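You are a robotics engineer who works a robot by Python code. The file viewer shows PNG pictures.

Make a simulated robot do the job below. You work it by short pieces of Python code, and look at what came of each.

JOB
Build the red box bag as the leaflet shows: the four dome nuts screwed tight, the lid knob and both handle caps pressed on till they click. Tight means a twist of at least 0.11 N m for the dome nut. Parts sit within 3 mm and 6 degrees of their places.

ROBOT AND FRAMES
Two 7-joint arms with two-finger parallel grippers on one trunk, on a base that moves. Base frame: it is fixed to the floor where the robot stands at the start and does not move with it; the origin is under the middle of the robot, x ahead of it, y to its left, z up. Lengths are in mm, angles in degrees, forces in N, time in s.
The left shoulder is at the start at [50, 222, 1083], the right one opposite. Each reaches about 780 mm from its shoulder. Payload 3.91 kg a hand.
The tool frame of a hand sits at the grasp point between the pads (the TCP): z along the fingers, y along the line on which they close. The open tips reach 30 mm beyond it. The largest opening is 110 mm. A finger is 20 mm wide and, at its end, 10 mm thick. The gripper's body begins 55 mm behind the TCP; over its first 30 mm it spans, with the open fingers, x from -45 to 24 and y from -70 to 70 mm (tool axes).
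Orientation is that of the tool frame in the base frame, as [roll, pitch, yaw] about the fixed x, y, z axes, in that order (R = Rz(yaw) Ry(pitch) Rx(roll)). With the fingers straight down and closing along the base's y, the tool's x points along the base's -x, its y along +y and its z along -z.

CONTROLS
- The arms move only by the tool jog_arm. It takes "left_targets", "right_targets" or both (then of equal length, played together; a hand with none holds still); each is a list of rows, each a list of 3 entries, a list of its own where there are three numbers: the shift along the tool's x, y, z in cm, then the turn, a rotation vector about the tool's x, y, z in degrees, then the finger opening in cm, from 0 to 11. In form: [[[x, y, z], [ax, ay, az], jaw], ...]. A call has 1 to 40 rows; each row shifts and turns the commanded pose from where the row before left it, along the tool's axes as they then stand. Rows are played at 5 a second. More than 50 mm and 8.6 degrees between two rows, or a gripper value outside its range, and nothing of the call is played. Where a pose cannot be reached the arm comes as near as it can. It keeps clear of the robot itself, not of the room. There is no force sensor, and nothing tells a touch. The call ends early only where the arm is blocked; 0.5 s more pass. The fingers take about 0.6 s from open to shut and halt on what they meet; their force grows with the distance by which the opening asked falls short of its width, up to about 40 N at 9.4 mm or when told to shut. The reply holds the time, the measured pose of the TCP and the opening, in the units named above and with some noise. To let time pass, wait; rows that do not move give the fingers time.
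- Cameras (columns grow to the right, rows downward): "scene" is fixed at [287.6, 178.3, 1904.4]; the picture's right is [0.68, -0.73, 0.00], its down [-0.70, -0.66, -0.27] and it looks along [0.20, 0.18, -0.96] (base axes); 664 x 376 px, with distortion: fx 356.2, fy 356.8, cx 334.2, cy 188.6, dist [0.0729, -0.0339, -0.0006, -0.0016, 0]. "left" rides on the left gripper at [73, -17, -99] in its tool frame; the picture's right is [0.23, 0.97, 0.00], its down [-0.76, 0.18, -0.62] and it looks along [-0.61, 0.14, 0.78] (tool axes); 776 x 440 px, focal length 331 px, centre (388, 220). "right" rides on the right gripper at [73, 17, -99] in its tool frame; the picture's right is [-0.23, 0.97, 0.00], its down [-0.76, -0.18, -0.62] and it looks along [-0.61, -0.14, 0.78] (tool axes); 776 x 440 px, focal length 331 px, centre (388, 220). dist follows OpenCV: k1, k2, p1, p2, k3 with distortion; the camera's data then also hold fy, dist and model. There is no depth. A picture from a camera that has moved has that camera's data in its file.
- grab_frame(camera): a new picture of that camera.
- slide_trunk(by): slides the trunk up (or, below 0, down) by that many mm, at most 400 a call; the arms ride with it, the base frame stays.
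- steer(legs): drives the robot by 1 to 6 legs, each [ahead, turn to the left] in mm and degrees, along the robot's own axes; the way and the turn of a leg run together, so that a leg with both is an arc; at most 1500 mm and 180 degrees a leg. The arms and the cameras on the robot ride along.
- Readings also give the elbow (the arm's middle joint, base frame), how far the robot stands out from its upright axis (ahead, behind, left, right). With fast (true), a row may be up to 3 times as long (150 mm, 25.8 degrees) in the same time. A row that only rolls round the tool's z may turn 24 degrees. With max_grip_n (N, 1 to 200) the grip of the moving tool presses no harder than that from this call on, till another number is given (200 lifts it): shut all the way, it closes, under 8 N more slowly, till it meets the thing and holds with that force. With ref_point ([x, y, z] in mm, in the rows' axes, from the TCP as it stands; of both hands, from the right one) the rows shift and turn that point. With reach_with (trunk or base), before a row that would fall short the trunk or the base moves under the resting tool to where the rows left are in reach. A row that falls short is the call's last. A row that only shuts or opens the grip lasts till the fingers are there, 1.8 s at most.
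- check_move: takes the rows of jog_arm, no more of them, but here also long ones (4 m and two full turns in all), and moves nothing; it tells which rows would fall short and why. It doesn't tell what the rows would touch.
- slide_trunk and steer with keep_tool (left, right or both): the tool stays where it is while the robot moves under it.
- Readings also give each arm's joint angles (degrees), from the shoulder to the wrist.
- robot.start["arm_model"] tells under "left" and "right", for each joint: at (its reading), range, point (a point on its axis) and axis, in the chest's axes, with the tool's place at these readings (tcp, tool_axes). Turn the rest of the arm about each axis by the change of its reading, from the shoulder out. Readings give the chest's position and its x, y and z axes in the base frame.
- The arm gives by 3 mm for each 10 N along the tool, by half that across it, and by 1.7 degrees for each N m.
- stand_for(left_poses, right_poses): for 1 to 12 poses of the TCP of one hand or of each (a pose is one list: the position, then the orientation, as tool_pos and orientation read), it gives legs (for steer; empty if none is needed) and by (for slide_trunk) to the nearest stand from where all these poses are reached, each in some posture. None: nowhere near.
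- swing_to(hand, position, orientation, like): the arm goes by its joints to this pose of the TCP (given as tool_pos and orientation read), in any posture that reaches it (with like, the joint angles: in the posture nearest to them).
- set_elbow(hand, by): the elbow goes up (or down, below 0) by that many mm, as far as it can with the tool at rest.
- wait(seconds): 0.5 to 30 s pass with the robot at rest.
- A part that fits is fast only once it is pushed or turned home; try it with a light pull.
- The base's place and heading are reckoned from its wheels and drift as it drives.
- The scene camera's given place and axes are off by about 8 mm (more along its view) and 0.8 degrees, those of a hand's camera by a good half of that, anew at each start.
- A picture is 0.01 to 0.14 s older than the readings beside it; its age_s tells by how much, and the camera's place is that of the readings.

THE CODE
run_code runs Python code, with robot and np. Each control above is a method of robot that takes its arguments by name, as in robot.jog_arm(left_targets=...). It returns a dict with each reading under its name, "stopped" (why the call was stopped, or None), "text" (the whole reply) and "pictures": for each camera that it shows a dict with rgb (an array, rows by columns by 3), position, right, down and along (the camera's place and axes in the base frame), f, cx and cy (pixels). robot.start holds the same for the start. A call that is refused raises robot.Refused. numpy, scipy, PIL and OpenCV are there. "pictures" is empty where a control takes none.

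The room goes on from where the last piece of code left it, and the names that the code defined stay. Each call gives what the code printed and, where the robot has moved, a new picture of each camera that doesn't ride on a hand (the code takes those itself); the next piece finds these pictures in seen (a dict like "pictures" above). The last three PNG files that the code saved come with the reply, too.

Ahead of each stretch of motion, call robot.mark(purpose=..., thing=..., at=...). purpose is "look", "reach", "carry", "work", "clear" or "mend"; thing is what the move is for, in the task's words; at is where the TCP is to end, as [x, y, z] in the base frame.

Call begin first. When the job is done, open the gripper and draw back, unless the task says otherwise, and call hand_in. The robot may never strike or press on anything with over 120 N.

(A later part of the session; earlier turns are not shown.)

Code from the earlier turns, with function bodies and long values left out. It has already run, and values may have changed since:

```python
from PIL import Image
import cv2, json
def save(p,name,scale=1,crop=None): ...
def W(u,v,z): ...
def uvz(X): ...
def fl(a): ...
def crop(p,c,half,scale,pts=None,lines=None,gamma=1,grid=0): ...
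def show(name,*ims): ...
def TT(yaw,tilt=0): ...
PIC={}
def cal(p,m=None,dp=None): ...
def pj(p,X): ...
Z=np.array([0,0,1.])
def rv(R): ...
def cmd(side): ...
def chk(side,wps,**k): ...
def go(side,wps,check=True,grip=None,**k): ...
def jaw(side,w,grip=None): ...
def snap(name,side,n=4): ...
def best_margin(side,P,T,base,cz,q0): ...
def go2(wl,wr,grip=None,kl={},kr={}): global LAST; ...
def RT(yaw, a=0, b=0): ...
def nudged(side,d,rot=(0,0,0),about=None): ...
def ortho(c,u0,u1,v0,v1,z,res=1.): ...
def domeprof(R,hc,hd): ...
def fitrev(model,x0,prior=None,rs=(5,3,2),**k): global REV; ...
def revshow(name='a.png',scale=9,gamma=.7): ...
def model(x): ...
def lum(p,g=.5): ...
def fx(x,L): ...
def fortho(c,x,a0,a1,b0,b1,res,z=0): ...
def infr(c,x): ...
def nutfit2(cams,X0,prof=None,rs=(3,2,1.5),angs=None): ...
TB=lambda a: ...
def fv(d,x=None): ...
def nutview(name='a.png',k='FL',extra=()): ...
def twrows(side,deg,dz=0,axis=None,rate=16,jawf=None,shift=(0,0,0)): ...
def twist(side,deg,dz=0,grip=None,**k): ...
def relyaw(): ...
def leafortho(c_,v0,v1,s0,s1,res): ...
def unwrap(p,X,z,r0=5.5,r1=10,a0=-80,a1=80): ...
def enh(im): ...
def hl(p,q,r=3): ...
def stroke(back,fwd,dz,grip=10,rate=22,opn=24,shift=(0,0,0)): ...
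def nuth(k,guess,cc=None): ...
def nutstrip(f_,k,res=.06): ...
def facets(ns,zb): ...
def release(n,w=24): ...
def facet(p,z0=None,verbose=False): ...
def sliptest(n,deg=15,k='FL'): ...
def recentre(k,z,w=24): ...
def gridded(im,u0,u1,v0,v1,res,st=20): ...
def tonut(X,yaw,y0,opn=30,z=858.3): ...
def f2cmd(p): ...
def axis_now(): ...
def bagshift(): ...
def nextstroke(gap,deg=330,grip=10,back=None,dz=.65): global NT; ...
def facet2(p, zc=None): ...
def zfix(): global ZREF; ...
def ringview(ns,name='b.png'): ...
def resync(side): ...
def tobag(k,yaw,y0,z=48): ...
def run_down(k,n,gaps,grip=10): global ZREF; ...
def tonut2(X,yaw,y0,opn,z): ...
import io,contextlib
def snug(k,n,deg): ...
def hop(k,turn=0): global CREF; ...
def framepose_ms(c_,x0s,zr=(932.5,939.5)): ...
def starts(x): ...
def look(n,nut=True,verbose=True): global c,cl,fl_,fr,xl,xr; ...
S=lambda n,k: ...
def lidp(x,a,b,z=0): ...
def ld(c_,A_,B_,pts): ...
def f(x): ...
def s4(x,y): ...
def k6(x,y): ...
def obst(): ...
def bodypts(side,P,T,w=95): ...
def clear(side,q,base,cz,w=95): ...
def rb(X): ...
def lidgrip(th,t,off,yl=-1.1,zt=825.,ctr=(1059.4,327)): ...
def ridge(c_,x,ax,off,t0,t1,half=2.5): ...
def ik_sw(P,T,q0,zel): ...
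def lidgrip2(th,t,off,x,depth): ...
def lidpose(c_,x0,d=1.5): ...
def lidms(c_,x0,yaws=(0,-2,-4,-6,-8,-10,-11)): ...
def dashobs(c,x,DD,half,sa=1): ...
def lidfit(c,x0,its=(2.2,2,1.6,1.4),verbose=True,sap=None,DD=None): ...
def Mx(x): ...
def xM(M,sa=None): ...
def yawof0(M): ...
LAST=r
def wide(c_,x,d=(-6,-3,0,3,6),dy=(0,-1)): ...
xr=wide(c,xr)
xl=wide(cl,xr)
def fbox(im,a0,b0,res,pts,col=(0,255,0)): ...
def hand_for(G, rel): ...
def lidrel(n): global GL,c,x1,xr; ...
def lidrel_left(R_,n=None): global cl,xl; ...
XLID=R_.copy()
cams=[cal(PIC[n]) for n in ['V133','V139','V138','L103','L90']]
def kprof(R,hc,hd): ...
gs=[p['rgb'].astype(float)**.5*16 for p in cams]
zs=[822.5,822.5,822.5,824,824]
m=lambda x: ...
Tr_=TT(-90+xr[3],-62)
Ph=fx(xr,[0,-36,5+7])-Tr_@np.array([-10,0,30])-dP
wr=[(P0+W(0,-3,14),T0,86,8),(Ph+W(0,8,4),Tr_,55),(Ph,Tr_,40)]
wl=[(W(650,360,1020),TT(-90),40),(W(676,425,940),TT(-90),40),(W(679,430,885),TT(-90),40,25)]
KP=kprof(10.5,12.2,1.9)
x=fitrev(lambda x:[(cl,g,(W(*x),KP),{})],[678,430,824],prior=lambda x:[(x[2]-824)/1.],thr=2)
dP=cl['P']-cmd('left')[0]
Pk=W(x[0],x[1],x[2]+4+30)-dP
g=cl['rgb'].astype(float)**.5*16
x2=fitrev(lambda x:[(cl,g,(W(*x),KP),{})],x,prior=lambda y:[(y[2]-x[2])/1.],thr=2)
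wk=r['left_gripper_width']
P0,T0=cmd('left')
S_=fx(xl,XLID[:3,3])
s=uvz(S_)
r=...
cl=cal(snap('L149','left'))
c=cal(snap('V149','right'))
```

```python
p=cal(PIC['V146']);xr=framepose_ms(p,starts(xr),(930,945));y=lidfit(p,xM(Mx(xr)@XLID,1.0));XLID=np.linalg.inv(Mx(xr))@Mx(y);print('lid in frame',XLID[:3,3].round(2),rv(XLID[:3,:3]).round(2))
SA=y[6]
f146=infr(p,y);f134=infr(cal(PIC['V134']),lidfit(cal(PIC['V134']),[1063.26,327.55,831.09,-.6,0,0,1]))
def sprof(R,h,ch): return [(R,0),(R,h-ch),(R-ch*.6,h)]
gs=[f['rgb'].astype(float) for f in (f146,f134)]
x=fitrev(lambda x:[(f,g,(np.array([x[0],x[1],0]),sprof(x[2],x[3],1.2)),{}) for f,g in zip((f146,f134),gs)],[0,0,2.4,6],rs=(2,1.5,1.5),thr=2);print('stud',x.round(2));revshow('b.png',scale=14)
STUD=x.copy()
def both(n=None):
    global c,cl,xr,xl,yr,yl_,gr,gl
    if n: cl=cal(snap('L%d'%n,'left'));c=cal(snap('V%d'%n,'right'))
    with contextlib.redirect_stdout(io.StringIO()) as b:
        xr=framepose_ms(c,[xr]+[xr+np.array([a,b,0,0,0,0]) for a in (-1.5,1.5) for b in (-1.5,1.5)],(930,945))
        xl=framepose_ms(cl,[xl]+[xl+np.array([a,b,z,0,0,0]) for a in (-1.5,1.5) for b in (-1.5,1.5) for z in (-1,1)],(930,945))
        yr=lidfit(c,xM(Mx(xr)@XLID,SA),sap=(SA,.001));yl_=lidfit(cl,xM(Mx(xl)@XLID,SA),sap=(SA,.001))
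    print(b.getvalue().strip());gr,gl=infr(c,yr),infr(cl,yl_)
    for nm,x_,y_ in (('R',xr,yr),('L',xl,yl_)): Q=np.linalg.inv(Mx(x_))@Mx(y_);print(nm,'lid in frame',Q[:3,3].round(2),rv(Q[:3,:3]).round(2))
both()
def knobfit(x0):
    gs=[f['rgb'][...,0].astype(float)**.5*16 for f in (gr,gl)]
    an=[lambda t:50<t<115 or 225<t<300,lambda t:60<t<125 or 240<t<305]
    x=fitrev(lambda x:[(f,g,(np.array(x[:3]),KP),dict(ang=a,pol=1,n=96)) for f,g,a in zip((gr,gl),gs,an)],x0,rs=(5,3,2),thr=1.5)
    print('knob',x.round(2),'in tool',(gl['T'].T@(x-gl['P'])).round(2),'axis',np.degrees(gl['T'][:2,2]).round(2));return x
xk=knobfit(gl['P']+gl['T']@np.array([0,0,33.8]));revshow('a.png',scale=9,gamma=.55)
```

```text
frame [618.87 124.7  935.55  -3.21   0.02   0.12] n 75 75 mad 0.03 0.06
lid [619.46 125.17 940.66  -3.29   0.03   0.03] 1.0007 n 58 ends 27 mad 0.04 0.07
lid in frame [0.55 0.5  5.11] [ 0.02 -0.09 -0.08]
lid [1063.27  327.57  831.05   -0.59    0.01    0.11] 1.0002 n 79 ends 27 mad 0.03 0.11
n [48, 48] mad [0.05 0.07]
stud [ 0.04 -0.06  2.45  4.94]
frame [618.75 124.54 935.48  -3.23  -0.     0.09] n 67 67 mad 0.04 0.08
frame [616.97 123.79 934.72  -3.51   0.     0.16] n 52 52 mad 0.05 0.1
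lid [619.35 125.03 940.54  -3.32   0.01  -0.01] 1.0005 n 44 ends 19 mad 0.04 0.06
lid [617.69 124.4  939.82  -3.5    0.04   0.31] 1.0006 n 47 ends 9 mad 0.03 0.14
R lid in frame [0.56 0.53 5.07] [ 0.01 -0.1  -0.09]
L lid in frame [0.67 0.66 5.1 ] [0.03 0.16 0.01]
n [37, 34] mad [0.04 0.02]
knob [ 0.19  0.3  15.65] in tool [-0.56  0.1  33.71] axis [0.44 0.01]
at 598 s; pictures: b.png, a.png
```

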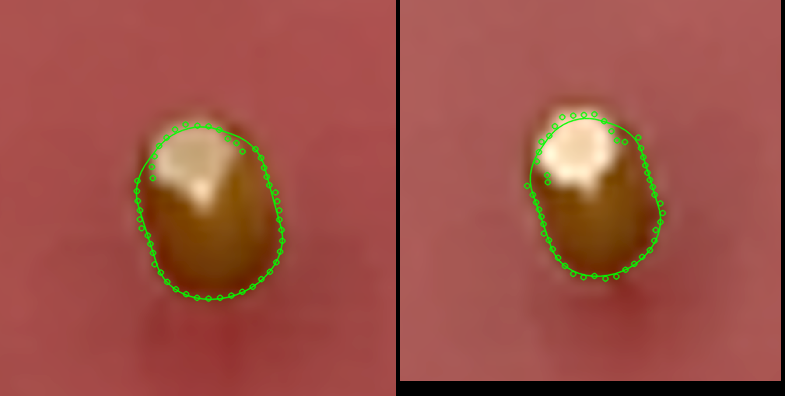

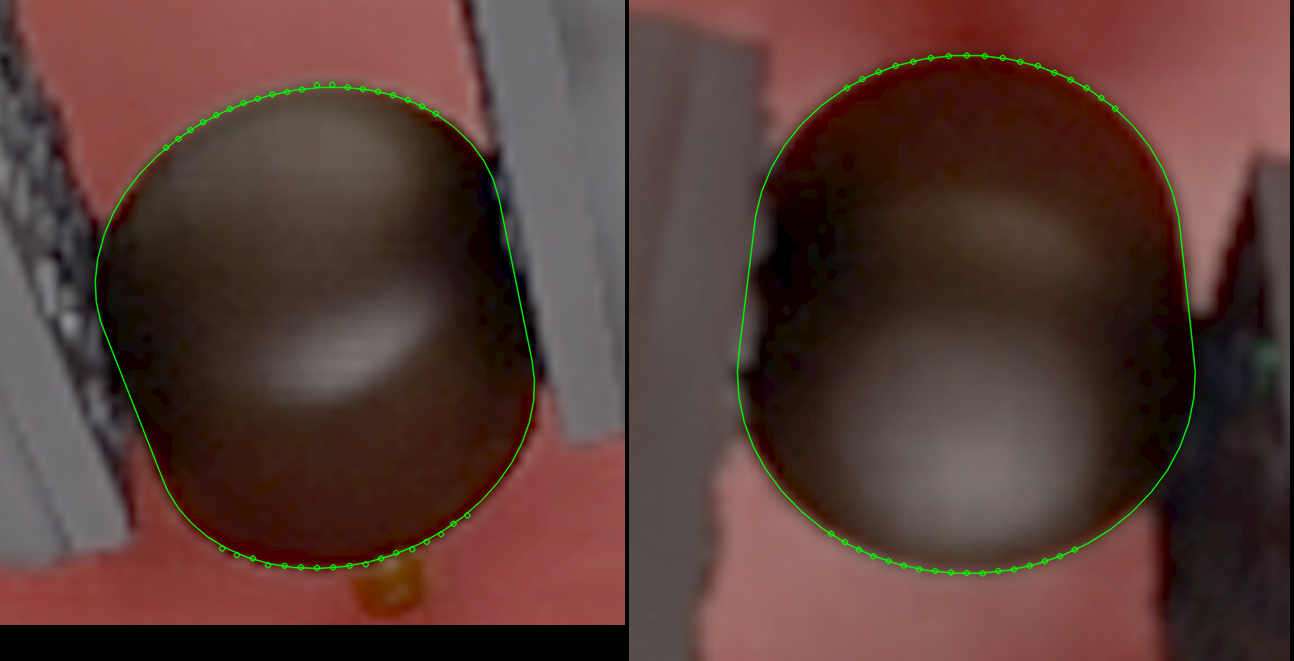

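```python
robot.mark(purpose='work',thing='lid knob',at=fl(cmd('left')[0]-Z*15.6))
r=go('left',[(*nudged('left',fv([-.15,-.2,6.6-xk[2]])),None,5)])
both(150);xk=knobfit(np.r_[0,0,6.6])
```

```text
left cmd [617.4, 124.5, 980.3] yaw -93.3 | cam-cmd [-0.3, 1.3, 1.5] rd-cmd [0.1, 1.1, 0.9] rot [0.03, -0.17, 0.06] w 21.0 q [102, 9, -100, 101, 100, -80, 7] elb [649.0, 408.0, 1218.0] cz 1160.1 t 598.6 
frame [618.79 124.63 935.42  -3.22   0.01   0.12] n 65 65 mad 0.03 0.07
frame [617.88 123.94 935.06  -3.48  -0.     0.09] n 52 51 mad 0.04 0.09
lid [619.39 125.13 940.49  -3.29   0.06   0.03] 1.0006 n 43 ends 19 mad 0.04 0.07
lid [618.58 124.55 940.16  -3.5    0.02   0.27] 1.0005 n 46 ends 10 mad 0.03 0.18
R lid in frame [0.57 0.52 5.07] [ 0.06 -0.08 -0.08]
L lid in frame [0.66 0.66 5.09] [ 0.01  0.18 -0.02]
n [37, 34] mad [0.04 0.03]
knob [-1.08 -0.08  6.99] in tool [-0.57  0.11 33.74] axis [0.4  0.03]
at 599 s; pictures: scene
```

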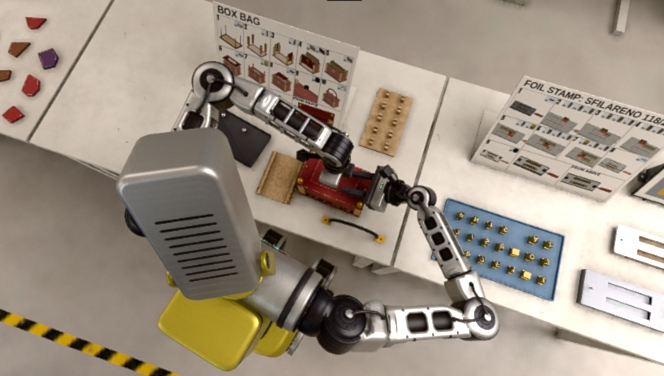

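```python
r=go('left',[(*nudged('left',fv([1.0,.05,-1.3])),None,5)])
both(151);xk=knobfit(np.r_[0,0,5.8])
```

```text
left cmd [618.4, 124.5, 979.0] yaw -93.3 | cam-cmd [-0.7, -0.2, 0.8] rd-cmd [0.5, 0.0, 0.1] rot [0.02, -0.18, -0.01] w 21.0 q [102, 9, -100, 100, 100, -80, 7] elb [646.0, 407.0, 1215.0] cz 1160.1 t 599.2 
frame [618.85 124.64 935.4   -3.21   0.03   0.12] n 65 65 mad 0.02 0.06
frame [617.52 123.89 935.16  -3.5   -0.02   0.1 ] n 52 52 mad 0.03 0.13
lid [619.44 125.1  940.53  -3.29   0.03   0.04] 1.0004 n 43 ends 19 mad 0.04 0.06
lid [618.24 124.49 940.19  -3.51   0.02   0.22] 1.0005 n 46 ends 9 mad 0.02 0.14
R lid in frame [0.55 0.5  5.13] [ 0.01 -0.08 -0.08]
L lid in frame [0.67 0.64 5.03] [ 0.03  0.12 -0.01]
n [37, 34] mad [0.03 0.02]
knob [ 0.28 -0.53  5.29] in tool [-0.53  0.04 33.73] axis [0.36 0.02]
at 599 s; pictures: scene
```

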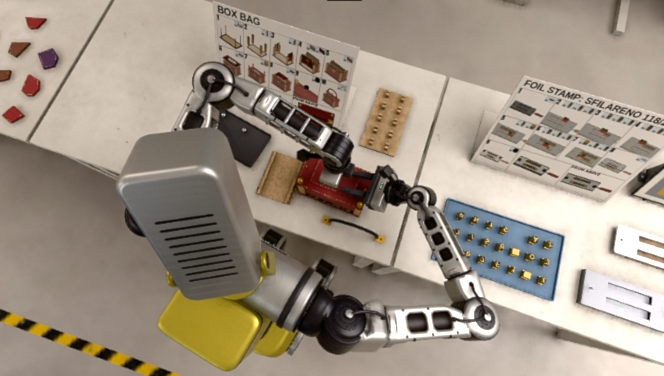

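```python
r=go('left',[(*nudged('left',fv([-.15,.45,-2.3])),None,2)])
both(152);xk=knobfit(np.r_[0,0,3.5])
```

```text
left cmd [618.3, 125.0, 976.7] yaw -93.3 | cam-cmd [1.2, -0.4, 1.6] rd-cmd [1.0, -1.2, 1.9] rot [0.03, -0.2, 0.07] w 21.0 q [102, 9, -100, 100, 100, -80, 7] elb [651.0, 410.0, 1217.0] cz 1160.1 t 599.8 
frame [618.84 124.57 935.34  -3.2    0.03   0.15] n 59 59 mad 0.02 0.06
frame [617.8  123.81 934.59  -3.5    0.01   0.16] n 52 52 mad 0.04 0.1
lid [619.43 125.05 940.43  -3.3    0.04   0.06] 1.0005 n 44 ends 20 mad 0.05 0.08
lid [618.48 124.43 939.68  -3.47   0.05   0.21] 1.0003 n 46 ends 9 mad 0.03 0.17
R lid in frame [0.56 0.52 5.09] [ 0.01 -0.09 -0.09]
L lid in frame [0.63 0.66 5.09] [0.03 0.06 0.02]
n [37, 34] mad [0.03 0.02]
knob [ 0.39 -0.38  4.21] in tool [-0.53 -0.03 33.71] axis [0.38 0.  ]
at 600 s; pictures: scene
```

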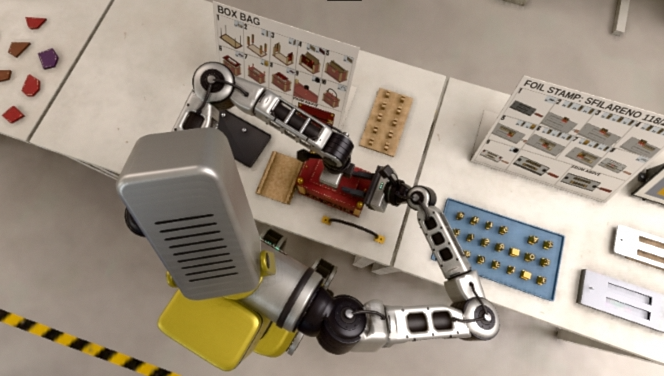

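```python
r=go('left',[(*nudged('left',fv([-.25,.25,-4.2])),None,2)])
both(153);xk=knobfit(np.r_[0,0,2])
```

```text
left cmd [618.1, 125.2, 972.5] yaw -93.3 | cam-cmd [-1.2, -0.3, 1.4] rd-cmd [-0.1, 0.4, 1.1] rot [0.08, -0.21, 0.06] w 21.0 q [101, 9, -101, 101, 99, -79, 7] elb [649.0, 409.0, 1213.0] cz 1160.1 t 601.0 
frame [618.71 124.46 935.18  -3.22   0.01   0.12] n 58 58 mad 0.02 0.05
frame [617.19 124.26 934.42  -3.48   0.01   0.11] n 51 49 mad 0.05 0.12
lid [619.25 124.7  940.32  -3.36   0.04   0.01] 1.0005 n 42 ends 19 mad 0.04 0.06
lid [617.83 124.65 939.5   -3.55   0.05   0.21] 1.0004 n 46 ends 10 mad 0.03 0.14
R lid in frame [0.51 0.27 5.15] [ 0.04 -0.11 -0.15]
L lid in frame [0.6  0.43 5.08] [ 0.03  0.11 -0.07]
n [37, 34] mad [0.02 0.03]
knob [-0.01  0.06  0.  ] in tool [-0.6  -0.02 33.63] axis [0.38 0.04]
at 601 s; pictures: scene
```

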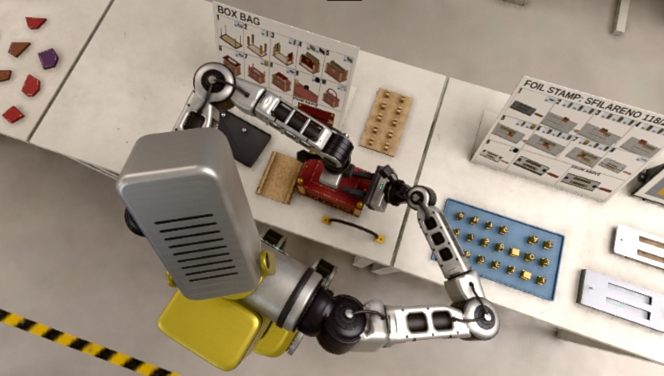

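```python
tips=[(gr['P']+gr['T']@np.array([-10,s*25,30])).round(2) for s in (-1,1)];print(tips)
PK0=cmd('left')[0].copy();PR0=cmd('right')[0].copy()
r=go('left',[(*nudged('left',(0,0,-6)),None,2)])
both(154);xk=knobfit(np.r_[0,0,0.])
save(c,'a.png',2,crop=(250,40,560,300))
```

```text
[array([-25.1 , -37.27,   8.17]), array([ 24.9 , -37.27,   8.16])]
left cmd [618.1, 125.2, 966.5] yaw -93.3 | cam-cmd [0.4, -0.2, 7.5] rd-cmd [-0.1, 0.4, 6.6] rot [-0.14, -0.41, 0.08] w 21.1 q [101, 9, -101, 101, 99, -79, 7] elb [651.0, 407.0, 1214.0] cz 1159.8 t 602.0 
frame [619.26 124.23 934.87  -3.21   0.02   0.19] n 59 59 mad 0.02 0.06
frame [617.61 124.28 931.59  -3.48   0.     0.1 ] n 50 50 mad 0.05 0.11
lid [619.8  124.46 939.89  -3.37   0.05   0.07] 1.0006 n 42 ends 19 mad 0.04 0.06
lid [618.23 124.63 936.65  -3.56   0.04   0.26] 1.0005 n 46 ends 10 mad 0.03 0.16
R lid in frame [0.51 0.27 5.01] [ 0.04 -0.12 -0.16]
L lid in frame [0.59 0.39 5.06] [ 0.03  0.16 -0.08]
n [37, 34] mad [0.03 0.03]
knob [-0.02  0.04 -0.05] in tool [-0.57 -0.08 33.42] axis [ 0.6  -0.11]
at 602 s; pictures: scene, a.png
```

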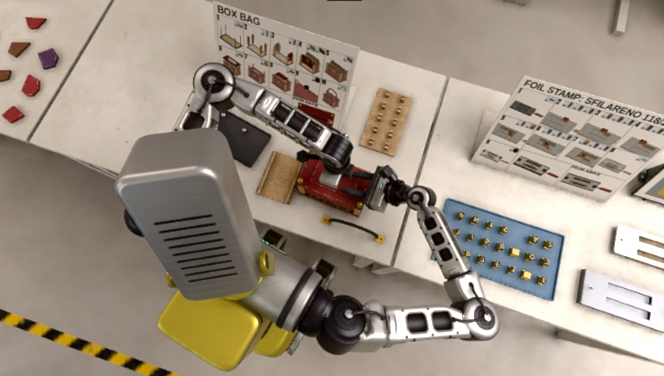

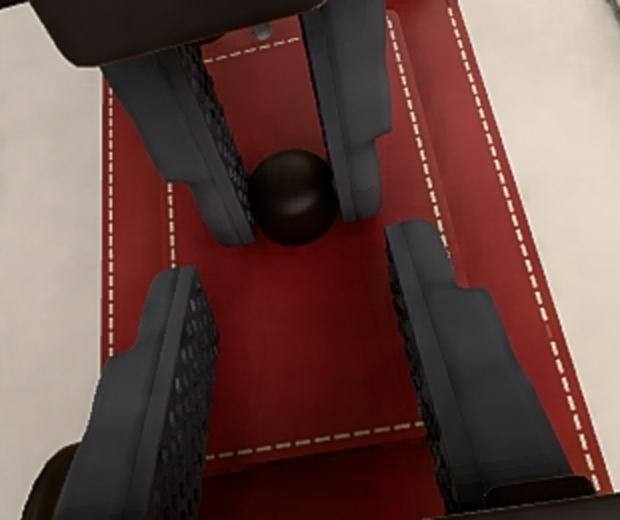

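```python
r=go2([(PK0,None,None,2)],[(*nudged('right',(0,0,-10.7)),None,3.5)])
r=go('left',[(PK0+Z*2.9,None,None,1.5)])
both(155);xk=knobfit(np.r_[0,0,0.]);print([(gr['P']+gr['T']@np.array([-10,s*25,30])).round(2) for s in (-1,1)])
```

```text
left cmd [618.1, 125.2, 972.5] yaw -93.3 | cam-cmd [0.3, -0.2, 1.8] rd-cmd [-0.2, 0.2, 0.9] rot [-0.05, -0.28, 0.12] w 21.0 q [101, 9, -101, 101, 99, -79, 7] elb [651.0, 407.0, 1214.0] cz 1159.7 t 603.2 
right cmd [616.0, 65.7, 960.0] yaw -93.2 | cam-cmd [-1.3, 0.5, 4.1] rd-cmd [-0.4, -0.2, 2.9] rot [0.38, -0.08, -0.17] w 39.7 q [60, 60, -75, 112, -50, 50, -71] elb [375.0, -273.0, 1079.0] cz 1159.7 t 603.2 
left cmd [618.1, 125.2, 975.4] yaw -93.3 | cam-cmd [-0.7, 0.3, -0.4] rd-cmd [-0.2, 0.2, -1.8] rot [-0.01, -0.27, 0.04] w 21.0 q [101, 9, -101, 101, 99, -79, 7] elb [651.0, 407.0, 1214.0] cz 1159.6 t 603.8 
frame [618.   124.22 934.05  -3.12  -0.22   0.15] n 66 66 mad 0.04 0.29
frame [617.41 124.44 936.53  -3.49  -0.01   0.13] n 50 50 mad 0.05 0.35
lid [618.46 124.46 938.97  -3.28  -0.19   0.13] 1.0005 n 44 ends 18 mad 0.04 0.08
lid [617.9  124.76 941.51  -3.58   0.02   0.26] 1.0005 n 41 ends 5 mad 0.03 0.12
R lid in frame [0.43 0.24 4.92] [ 0.03 -0.02 -0.16]
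L lid in frame [0.46 0.35 4.98] [ 0.02  0.13 -0.08]
n [37, 34] mad [0.03 0.03]
knob [-0.03  0.08  0.08] in tool [-0.51 -0.07 33.24] axis [0.48 0.01]
[array([-24.49, -36.8 ,  -0.26]), array([ 25.51, -36.83,  -0.12])]
at 604 s; pictures: scene
```

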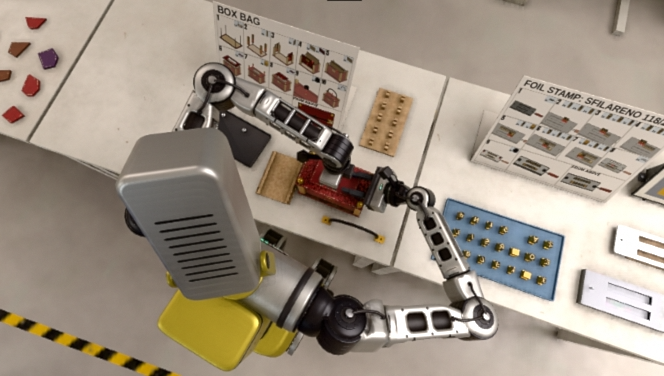

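```python
z0=gl['P'].copy()
robot.mark(purpose='clear',thing='lid knob',at=fl(cmd('left')[0]))
r=jaw('left',32)
both(156);xk=knobfit(np.r_[0,0,0.]);print('spring',(gl['P']-z0).round(2))
save(c,'a.png',2,crop=(250,40,560,300))
# handle in the stored views
ims=[]
for n in ['L149','L0','L113','L87']:
    p=cal(PIC[n]);ims.append(gridded(ortho(p,470,560,-90,170,823,.25),470,560,-90,170,.25))
Image.fromarray(np.vstack(ims)).save('b.png')
```

```text
left cmd [618.1, 125.2, 975.4] yaw -93.3 | cam-cmd [-1.6, -0.0, 2.2] rd-cmd [0.6, -0.7, 1.5] rot [-0.07, -0.29, 0.06] w 32.0 q [102, 9, -101, 101, 99, -80, 7] elb [649.0, 409.0, 1211.0] cz 1159.8 t 604.6 
frame [618.14 124.19 934.07  -3.1   -0.24   0.09] n 65 64 mad 0.06 0.35
frame [617.74 123.94 935.67  -3.42  -0.05   0.03] n 44 43 mad 0.08 0.29
lid [618.59 124.41 938.97  -3.29  -0.2    0.05] 1.0006 n 38 ends 22 mad 0.06 0.10
lid [618.25 124.32 940.46  -3.56  -0.01   0.24] 1.0006 n 36 ends 9 mad 0.04 0.13
R lid in frame [0.42 0.22 4.9 ] [ 0.04 -0.04 -0.19]
L lid in frame [0.48 0.4  4.79] [ 0.03  0.22 -0.15]
n [37, 34] mad [0.03 0.03]
knob [-0.03  0.06  0.09] in tool [-0.6   0.25 35.77] axis [ 0.48 -0.01]
spring [-0.33  0.09  2.54]
at 605 s; pictures: scene, a.png, b.png
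```

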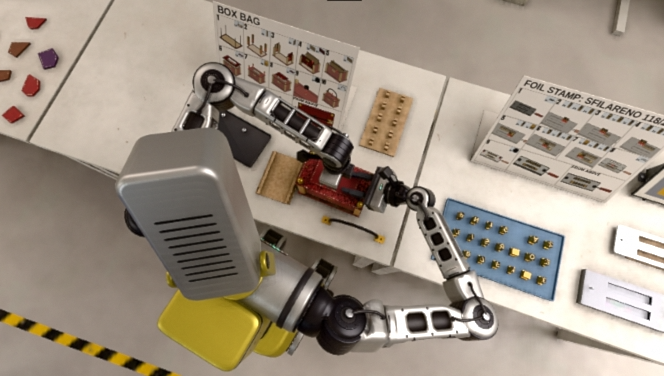

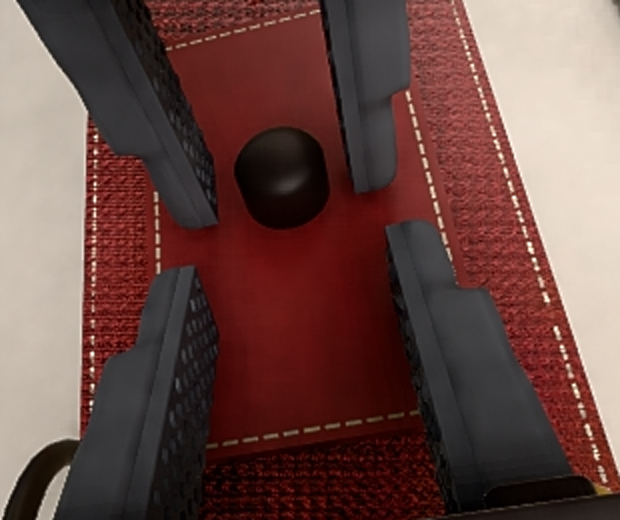

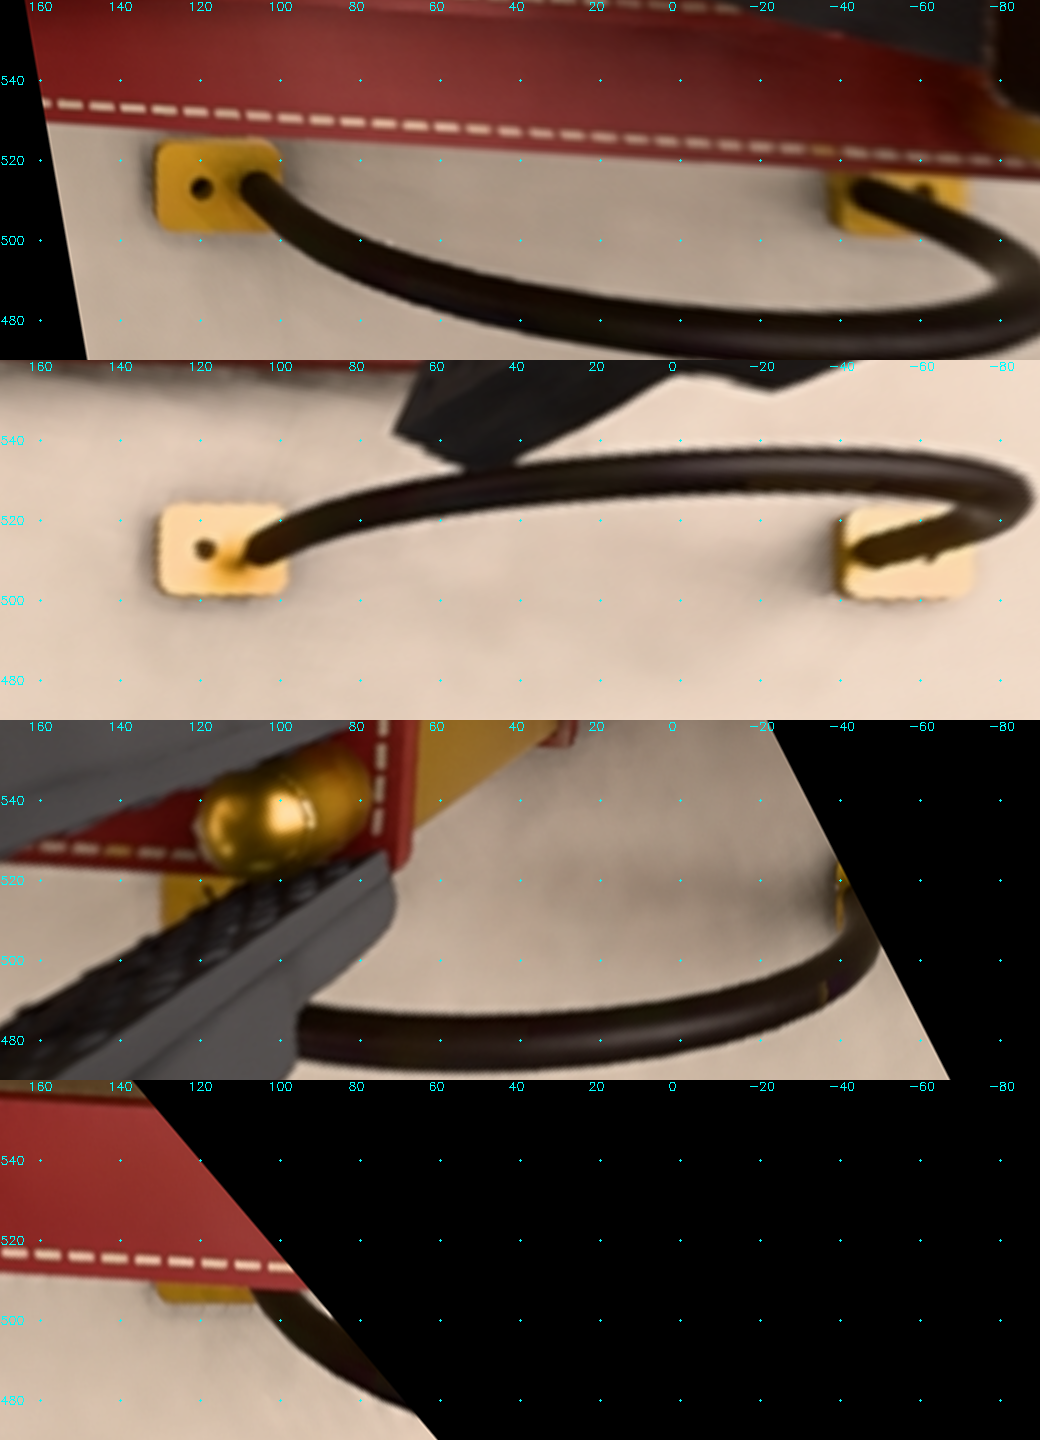

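```python
xH=np.array([512.3,29.3,823,-.5,0,0])
def vortho(c_,x,b0,b1,z0,z1,res,a=0):
    zz,bb=np.meshgrid(np.arange(z1,z0,-res),np.arange(b0,b1,res),indexing='ij');q=pj(c_,fx(x,np.stack([bb*0+a,bb,zz],-1))).astype(np.float32)
    im=cv2.remap(c_['rgb'],q[...,0],q[...,1],cv2.INTER_CUBIC)
    for z in range(0,int(z1),20):
        cv2.putText(im,str(z),(0,int((z1-z)/res)+4),0,.4,(0,255,255),1)
        for b in range(-100,101,20): cv2.circle(im,(int((b-b0)/res),int((z1-z)/res)),1,(0,255,255),-1)
    return im
ims=[vortho(cal(PIC[n]),xH,-110,110,-10,110,.3) for n in ['L149','L156','R0','L113']]
Image.fromarray(np.vstack([np.hstack(ims[:2]),np.hstack(ims[2:])])).save('a.png')
for n in ['L149','L156','R0','L113']: print(uvz(PIC[n]['position']).round())
```

```text
[ 605.  200. 1088.]
[ 603.  199. 1076.]
[ 253.  -93. 1269.]
[ 602.  -31. 1071.]
at 605 s; pictures: a.png
```

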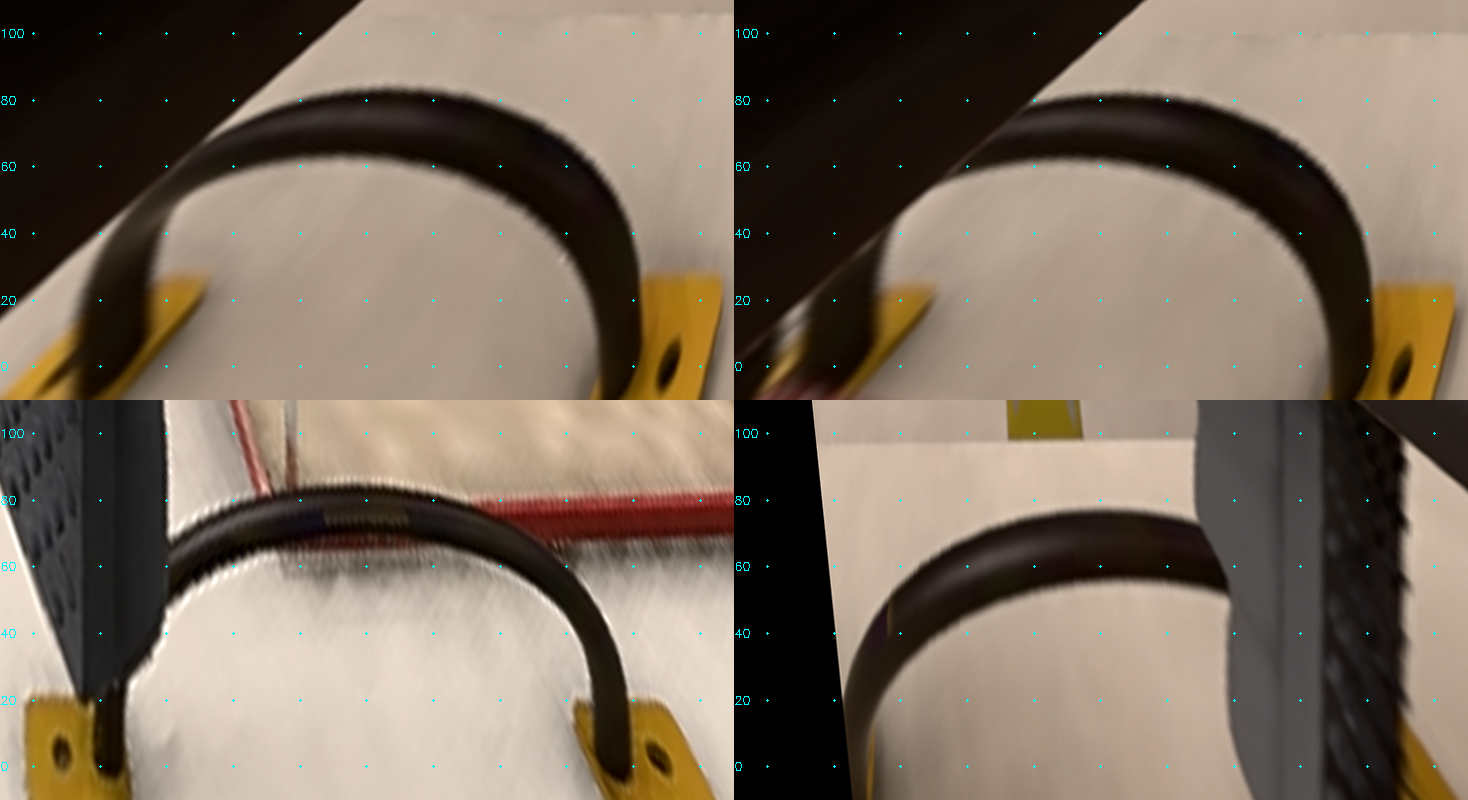

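```python
Tr_=TT(-93.2,-75);P0,T0=cmd('right')
Ph=fx(np.r_[618.8,124.6,935.4,-3.2,0,0],[0,-135,28])-Tr_@np.array([-10,0,30])-Z*1;print(uvz(Ph))
wr=[(P0+W(0,-5,26),T0,44,14),(Ph+W(0,40,8),TT(-93.2,-70),60),(Ph,Tr_,70)]
Pl,Tl=cmd('left');TH=TT(-90.5,-22)
Pgh=W(512.3,29.3,895)-TH@np.array([0,0,18])
wl=[(Pl+Z*20,Tl,32,10),(W(600,118,1015),TT(-93,-2),32,14),(W(535,60,1005),TT(-91,-14),34),(Pgh-TH[:,2]*50,TH,34,22)]
robot.mark(purpose='reach',thing='handle',at=fl(Pgh))
r=go2(wl,wr,kl=dict(smooth=1,step=32,ang=5),kr=dict(step=28,ang=4,smooth=1))
resync('right')
cl=cal(snap('L157','left'));c=cal(snap('V157','right'))
save(cl,'a.png',1.5);save(c,'b.png',1.5)
```

```text
[609.79 -36.54 979.82]
12 left hand would fall short: row 10, 11, 12 (row 10: joint 2 at its end (1 is at the shoulder); short by 9.0 mm and 1.0 degrees; no clear posture reaches the last pose from here; it does with the tool turned by [-14.0, -6.0, 0.0] degrees about the base axes; with reach_with the robot looks for a place from which the rows are in reach)
Traceback (most recent call last):
  File "code237", line 9, in <module>
    r=go2(wl,wr,kl=dict(smooth=1,step=32,ang=5),kr=dict(step=28,ang=4,smooth=1))
  File "code29", line 8, in go2
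    if 'every row is in reach' not in t: print(n,t); raise RuntimeError('reach')
                                                     ^^^^^^^^^^^^^^^^^^^^^^^^^^^
RuntimeError: reach
at 605 s; pictures: scene
```

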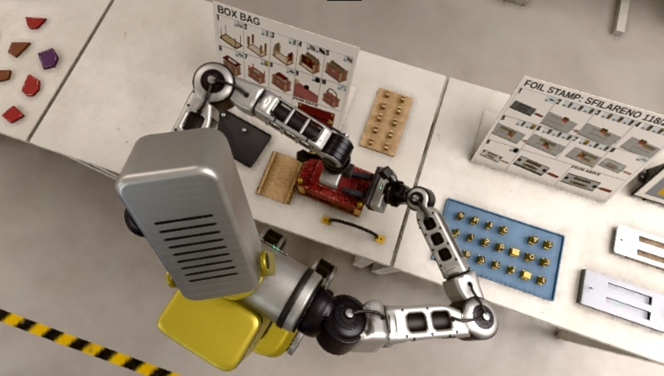

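```python
BS=(266.5,226.2,-10.9)
ql=np.array(LAST['left_joint angles']);qr=np.array(LAST['right_joint angles'])
for t in (-10,-5,0,10,20):
    T=TT(-90.5,t);P=W(512.3,29.3,895)-T@np.array([0,0,18])
    wl=[(Pl+Z*20,Tl,32,10),(W(600,118,1015),TT(-93,0),32,14),(W(535,60,1005),TT(-91,t*.6),34),(P-T[:,2]*50,T,34,22),(P,T,34,22),(P+Z*140,T),(P+W(106,95,140),T)]
    print('L',t,best_margin('left',P,T,BS,1160,ql),chk('left',wl)[1][:110])
for t in (-20,-35,-45,-55):
    T=TT(-90.5,t);P=W(512.3,29.3,895)-T@np.array([0,0,18])
    print('R',t,best_margin('right',P,T,BS,1160,qr),best_margin('right',P+Z*140,T,BS,1160,qr)[1:4])
```

```text
L -10 ([85, -20, -98, 81, 90, -93, 22], 3, 2, np.float64(0.0), [602, 265, 1134]) every row is in reach
L -5 ([82, -16, -95, 86, 85, -91, 23], 7, 2, np.float64(0.0), [611, 282, 1120]) every row is in reach
L 0 ([79, -13, -92, 91, 79, -91, 25], 10, 2, np.float64(0.0), [617, 298, 1104]) every row is in reach
L 10 ([75, -6, -90, 101, 71, -85, 27], 17, 2, np.float64(0.0), [627, 330, 1085]) every row is in reach
L 20 ([73, 0, -91, 108, 64, -77, 29], 23, 2, np.float64(0.0), [633, 362, 1073]) every row is in reach
R -20 ([67, 65, -83, 137, -96, 70, -31], 7, 4, np.float64(0.0), [355, -283, 1107]) (7, 4, np.float64(0.0))
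R -35 ([62, 73, -82, 133, -83, 57, -50], 11, 4, np.float64(0.0), [312, -293, 1113]) (8, 4, np.float64(0.0))
R -45 ([58, 76, -82, 129, -69, 50, -66], 15, 4, np.float64(0.0), [295, -295, 1115]) (10, 4, np.float64(0.0))
R -55 ([52, 77, -81, 124, -54, 48, -83], 20, 4, np.float64(0.0), [287, -295, 1111]) (12, 4, np.float64(0.0))
at 605 s; pictures: scene
```

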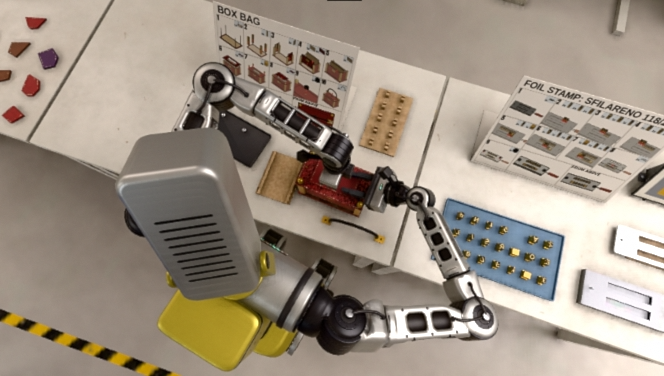

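```python
TH=TT(-90.5,0);Pgh=W(512.3,29.3,895)-TH@np.array([0,0,18])
wl=[(Pl+Z*20,Tl,32,10),(W(595,118,1012),TT(-93),32,16),(W(535,95,1010),TT(-91),34),(W(514,80,992),TH,34,22)]
robot.mark(purpose='reach',thing='handle',at=fl(Pgh))
r=go2(wl,wr,kl=dict(smooth=1,step=30,ang=5),kr=dict(step=28,ang=4,smooth=1))
cl=cal(snap('L157','left'));c=cal(snap('V157','right'))
save(cl,'a.png',1.5);save(c,'b.png',1.5)
```

```text
left cmd [514.0, 80.0, 992.0] yaw -90.5 | cam-cmd [-1.6, 0.8, -0.5] rd-cmd [0.0, -0.6, 1.2] rot [-0.07, 0.19, 0.05] w 34.9 q [105, -4, -97, 105, 102, -79, 28] elb [630.0, 337.0, 1237.0] cz 1160.5 t 606.9 
right cmd [609.8, -36.5, 979.8] yaw -93.2 | cam-cmd [0.2, 0.3, 0.1] rd-cmd [-2.2, -1.7, -0.5] rot [0.18, -0.02, -0.05] w 69.7 q [50, 69, -65, 99, -27, 68, -96] elb [324.0, -285.0, 1086.0] cz 1160.5 t 606.9
at 607 s; pictures: scene, a.png, b.png
```

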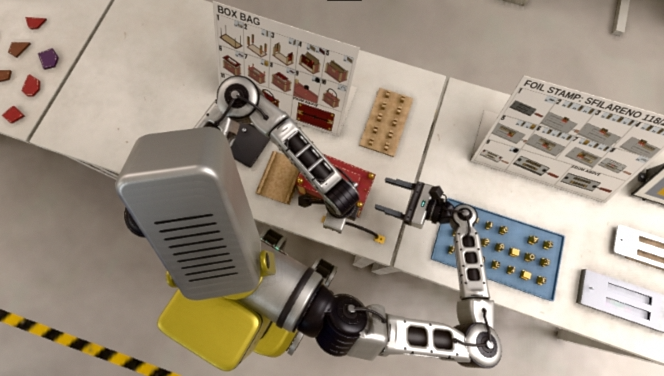

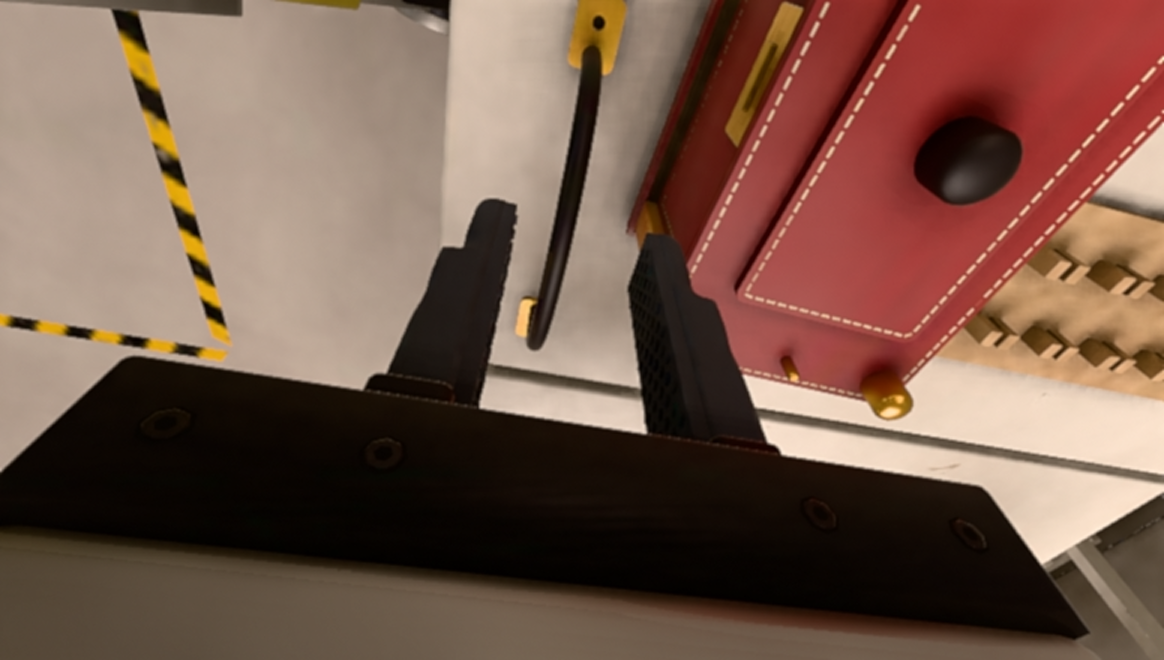

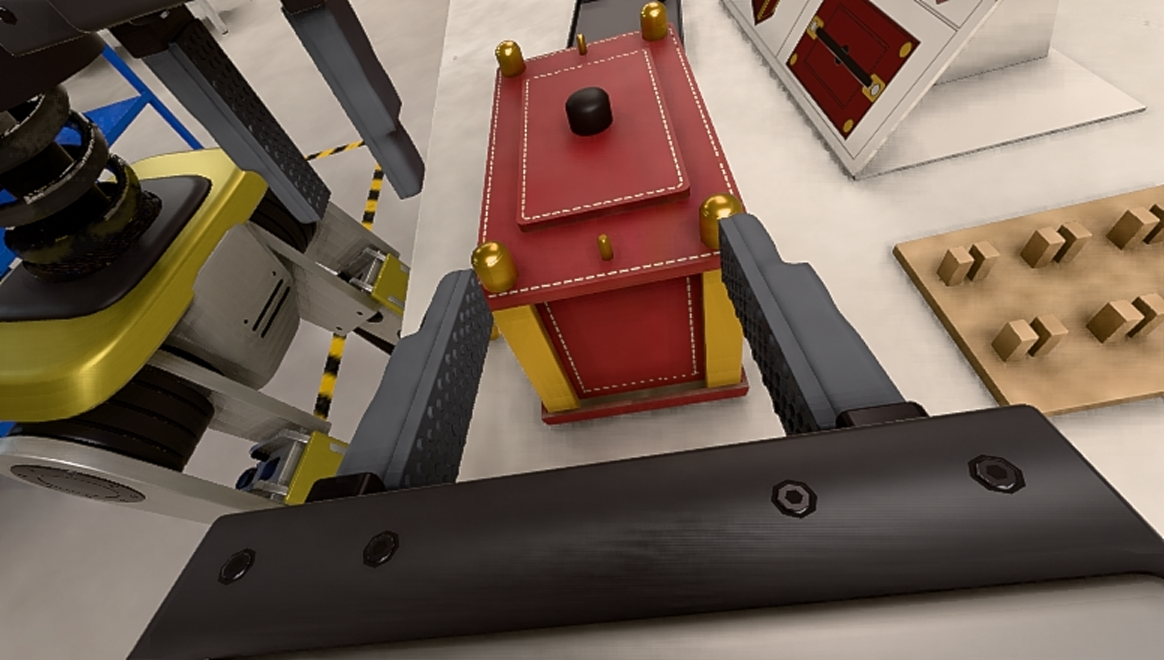

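```python
xr=framepose_ms(c,starts(np.r_[618.8,124.6,936.,-3.2,0,0]),(930,945));xl=framepose_ms(cl,starts(np.r_[618.,125,936.,-3.2,0,0]),(930,945))
H1=infr(cl,xl);p=cal(PIC['L149']);x_=framepose_ms(p,starts(np.r_[618.,125,936.,-3.2,0,0]),(930,945));H2=infr(p,x_)
def fromfr(f,x):
    R_=RT(*x[3:6]);d=dict(f);d['position']=fx(x,f['position'])
    for k in ['right','down','along']: d[k]=R_@f[k]
    d['P']=fx(x,f['P']);d['T']=R_@f['T'];return d
p2=fromfr(H2,xl)
def hpx(p,X,r=7):
    q=pj(p,X);g=lum(p,1);x0,y0=np.round(q).astype(int);w=g[y0-r:y0+r+1,x0-r:x0+r+1];return q,w
ims=[]
for p in (cl,p2):
    ims.append(np.hstack([fortho(p,xH,-18,18,-110,-60,.1),fortho(p,xH,-18,18,60,110,.1)]))
Image.fromarray(np.vstack(ims)).save('a.png')
show('b.png',crop(cl,(398,28),28,12),crop(cl,(355,212),22,12),crop(p2,(243,65),30,12))
```

```text
frame [618.39 124.26 936.93  -3.26   0.11   0.11] n 97 97 mad 0.05 0.12
frame [617.4  123.82 936.13  -3.45   0.04   0.01] n 54 54 mad 0.02 0.09
frame [616.97 123.79 934.72  -3.51   0.     0.15] n 52 52 mad 0.05 0.1
at 607 s; pictures: a.png, b.png
```

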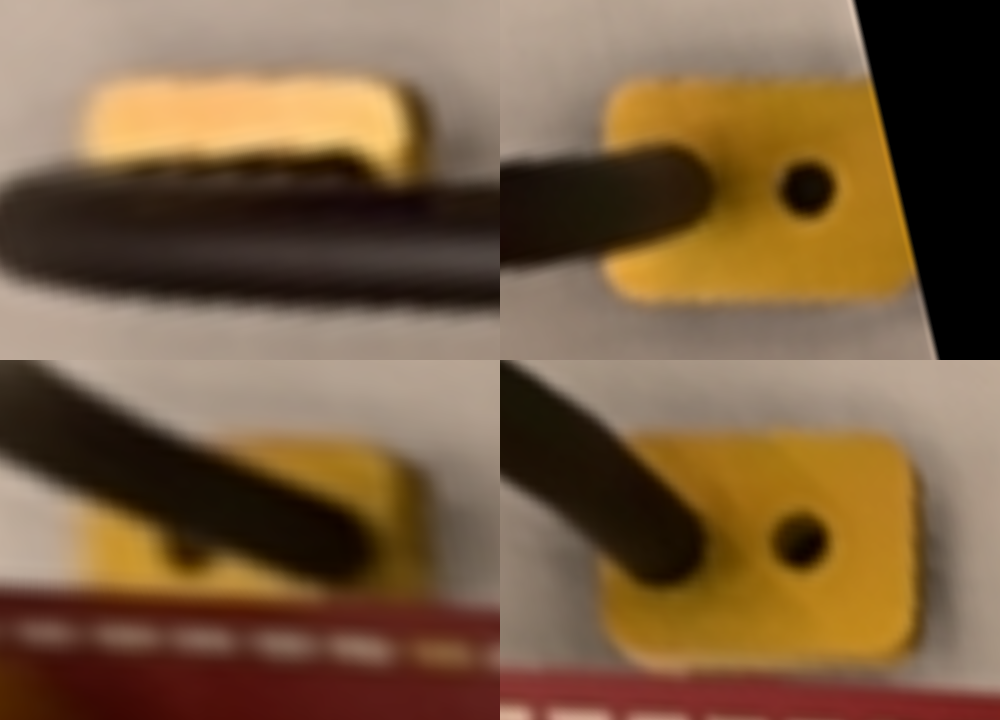

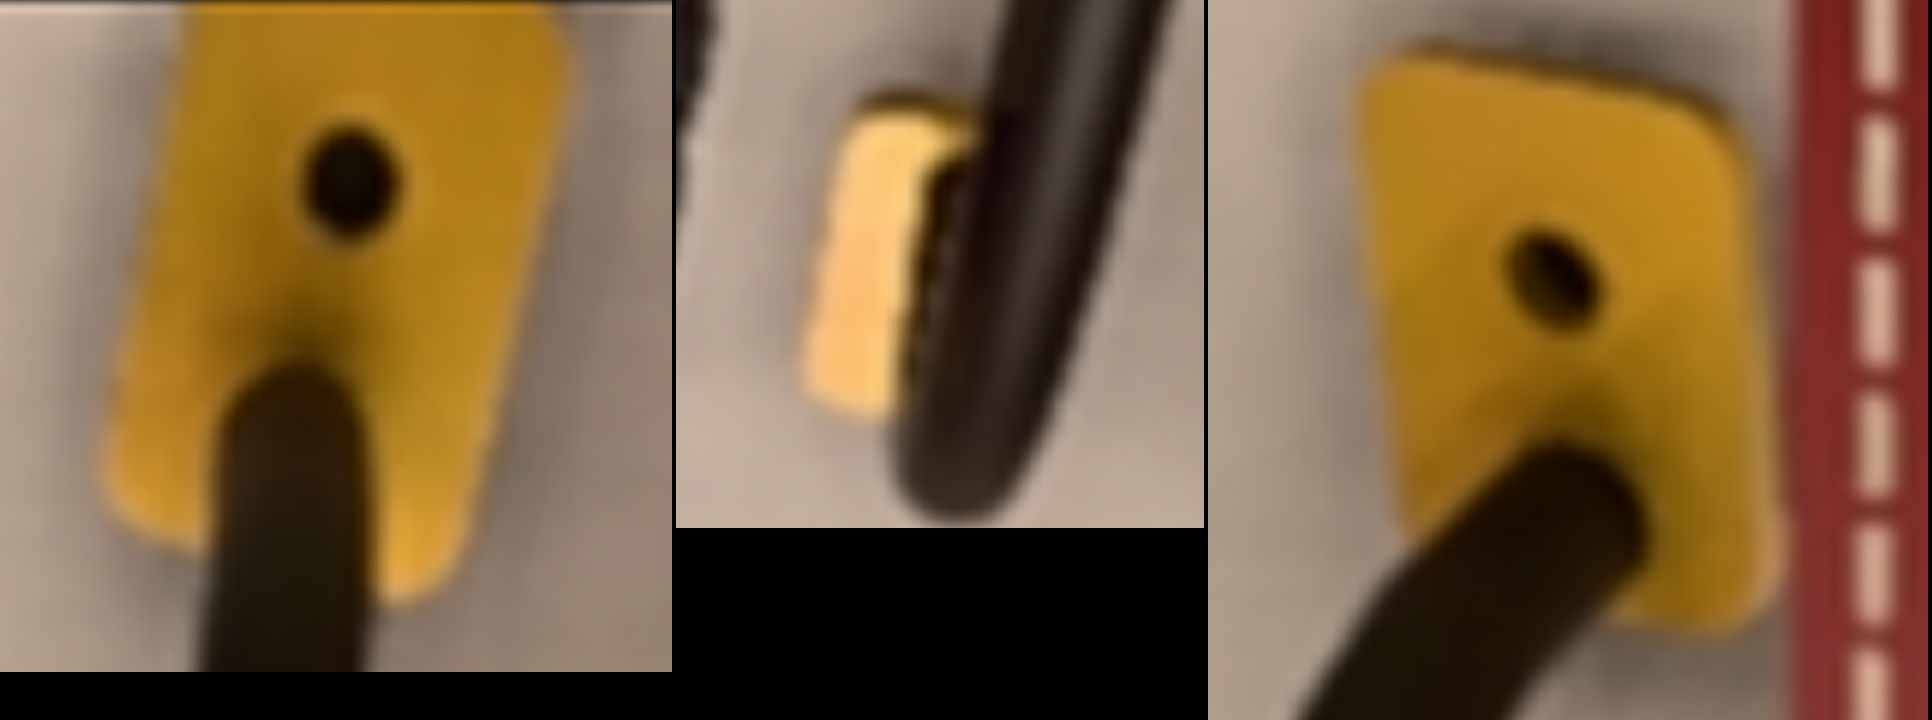

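```python
xH=np.array([513.1,30.2,825.2,-.5,0,0]);HREL=np.linalg.inv(Mx(xl))@Mx(xH)
dP=cl['P']-cmd('left')[0];print(uvz(dP).round(2))
Pgh=W(513.1,30.2,894.5+18)-dP*.6
robot.mark(purpose='reach',thing='handle',at=fl(Pgh))
r=go('left',[(Pgh+W(0,8,32),TH,32,26),(Pgh,TH,28,16)],smooth=1)
cl=cal(snap('L158','left'));c=cal(snap('V158','right'))
save(cl,'a.png',1.5)
```

```text
[-0.36 -0.    0.23]
left cmd [513.3, 30.2, 912.4] yaw -90.5 | cam-cmd [0.1, -0.6, -0.2] rd-cmd [0.5, 0.5, 0.4] rot [0.16, -0.11, 0.01] w 29.3 q [97, -16, -106, 91, 96, -72, 25] elb [615.0, 285.0, 1187.0] cz 1161.0 t 608.7
at 609 s; pictures: scene, a.png
```

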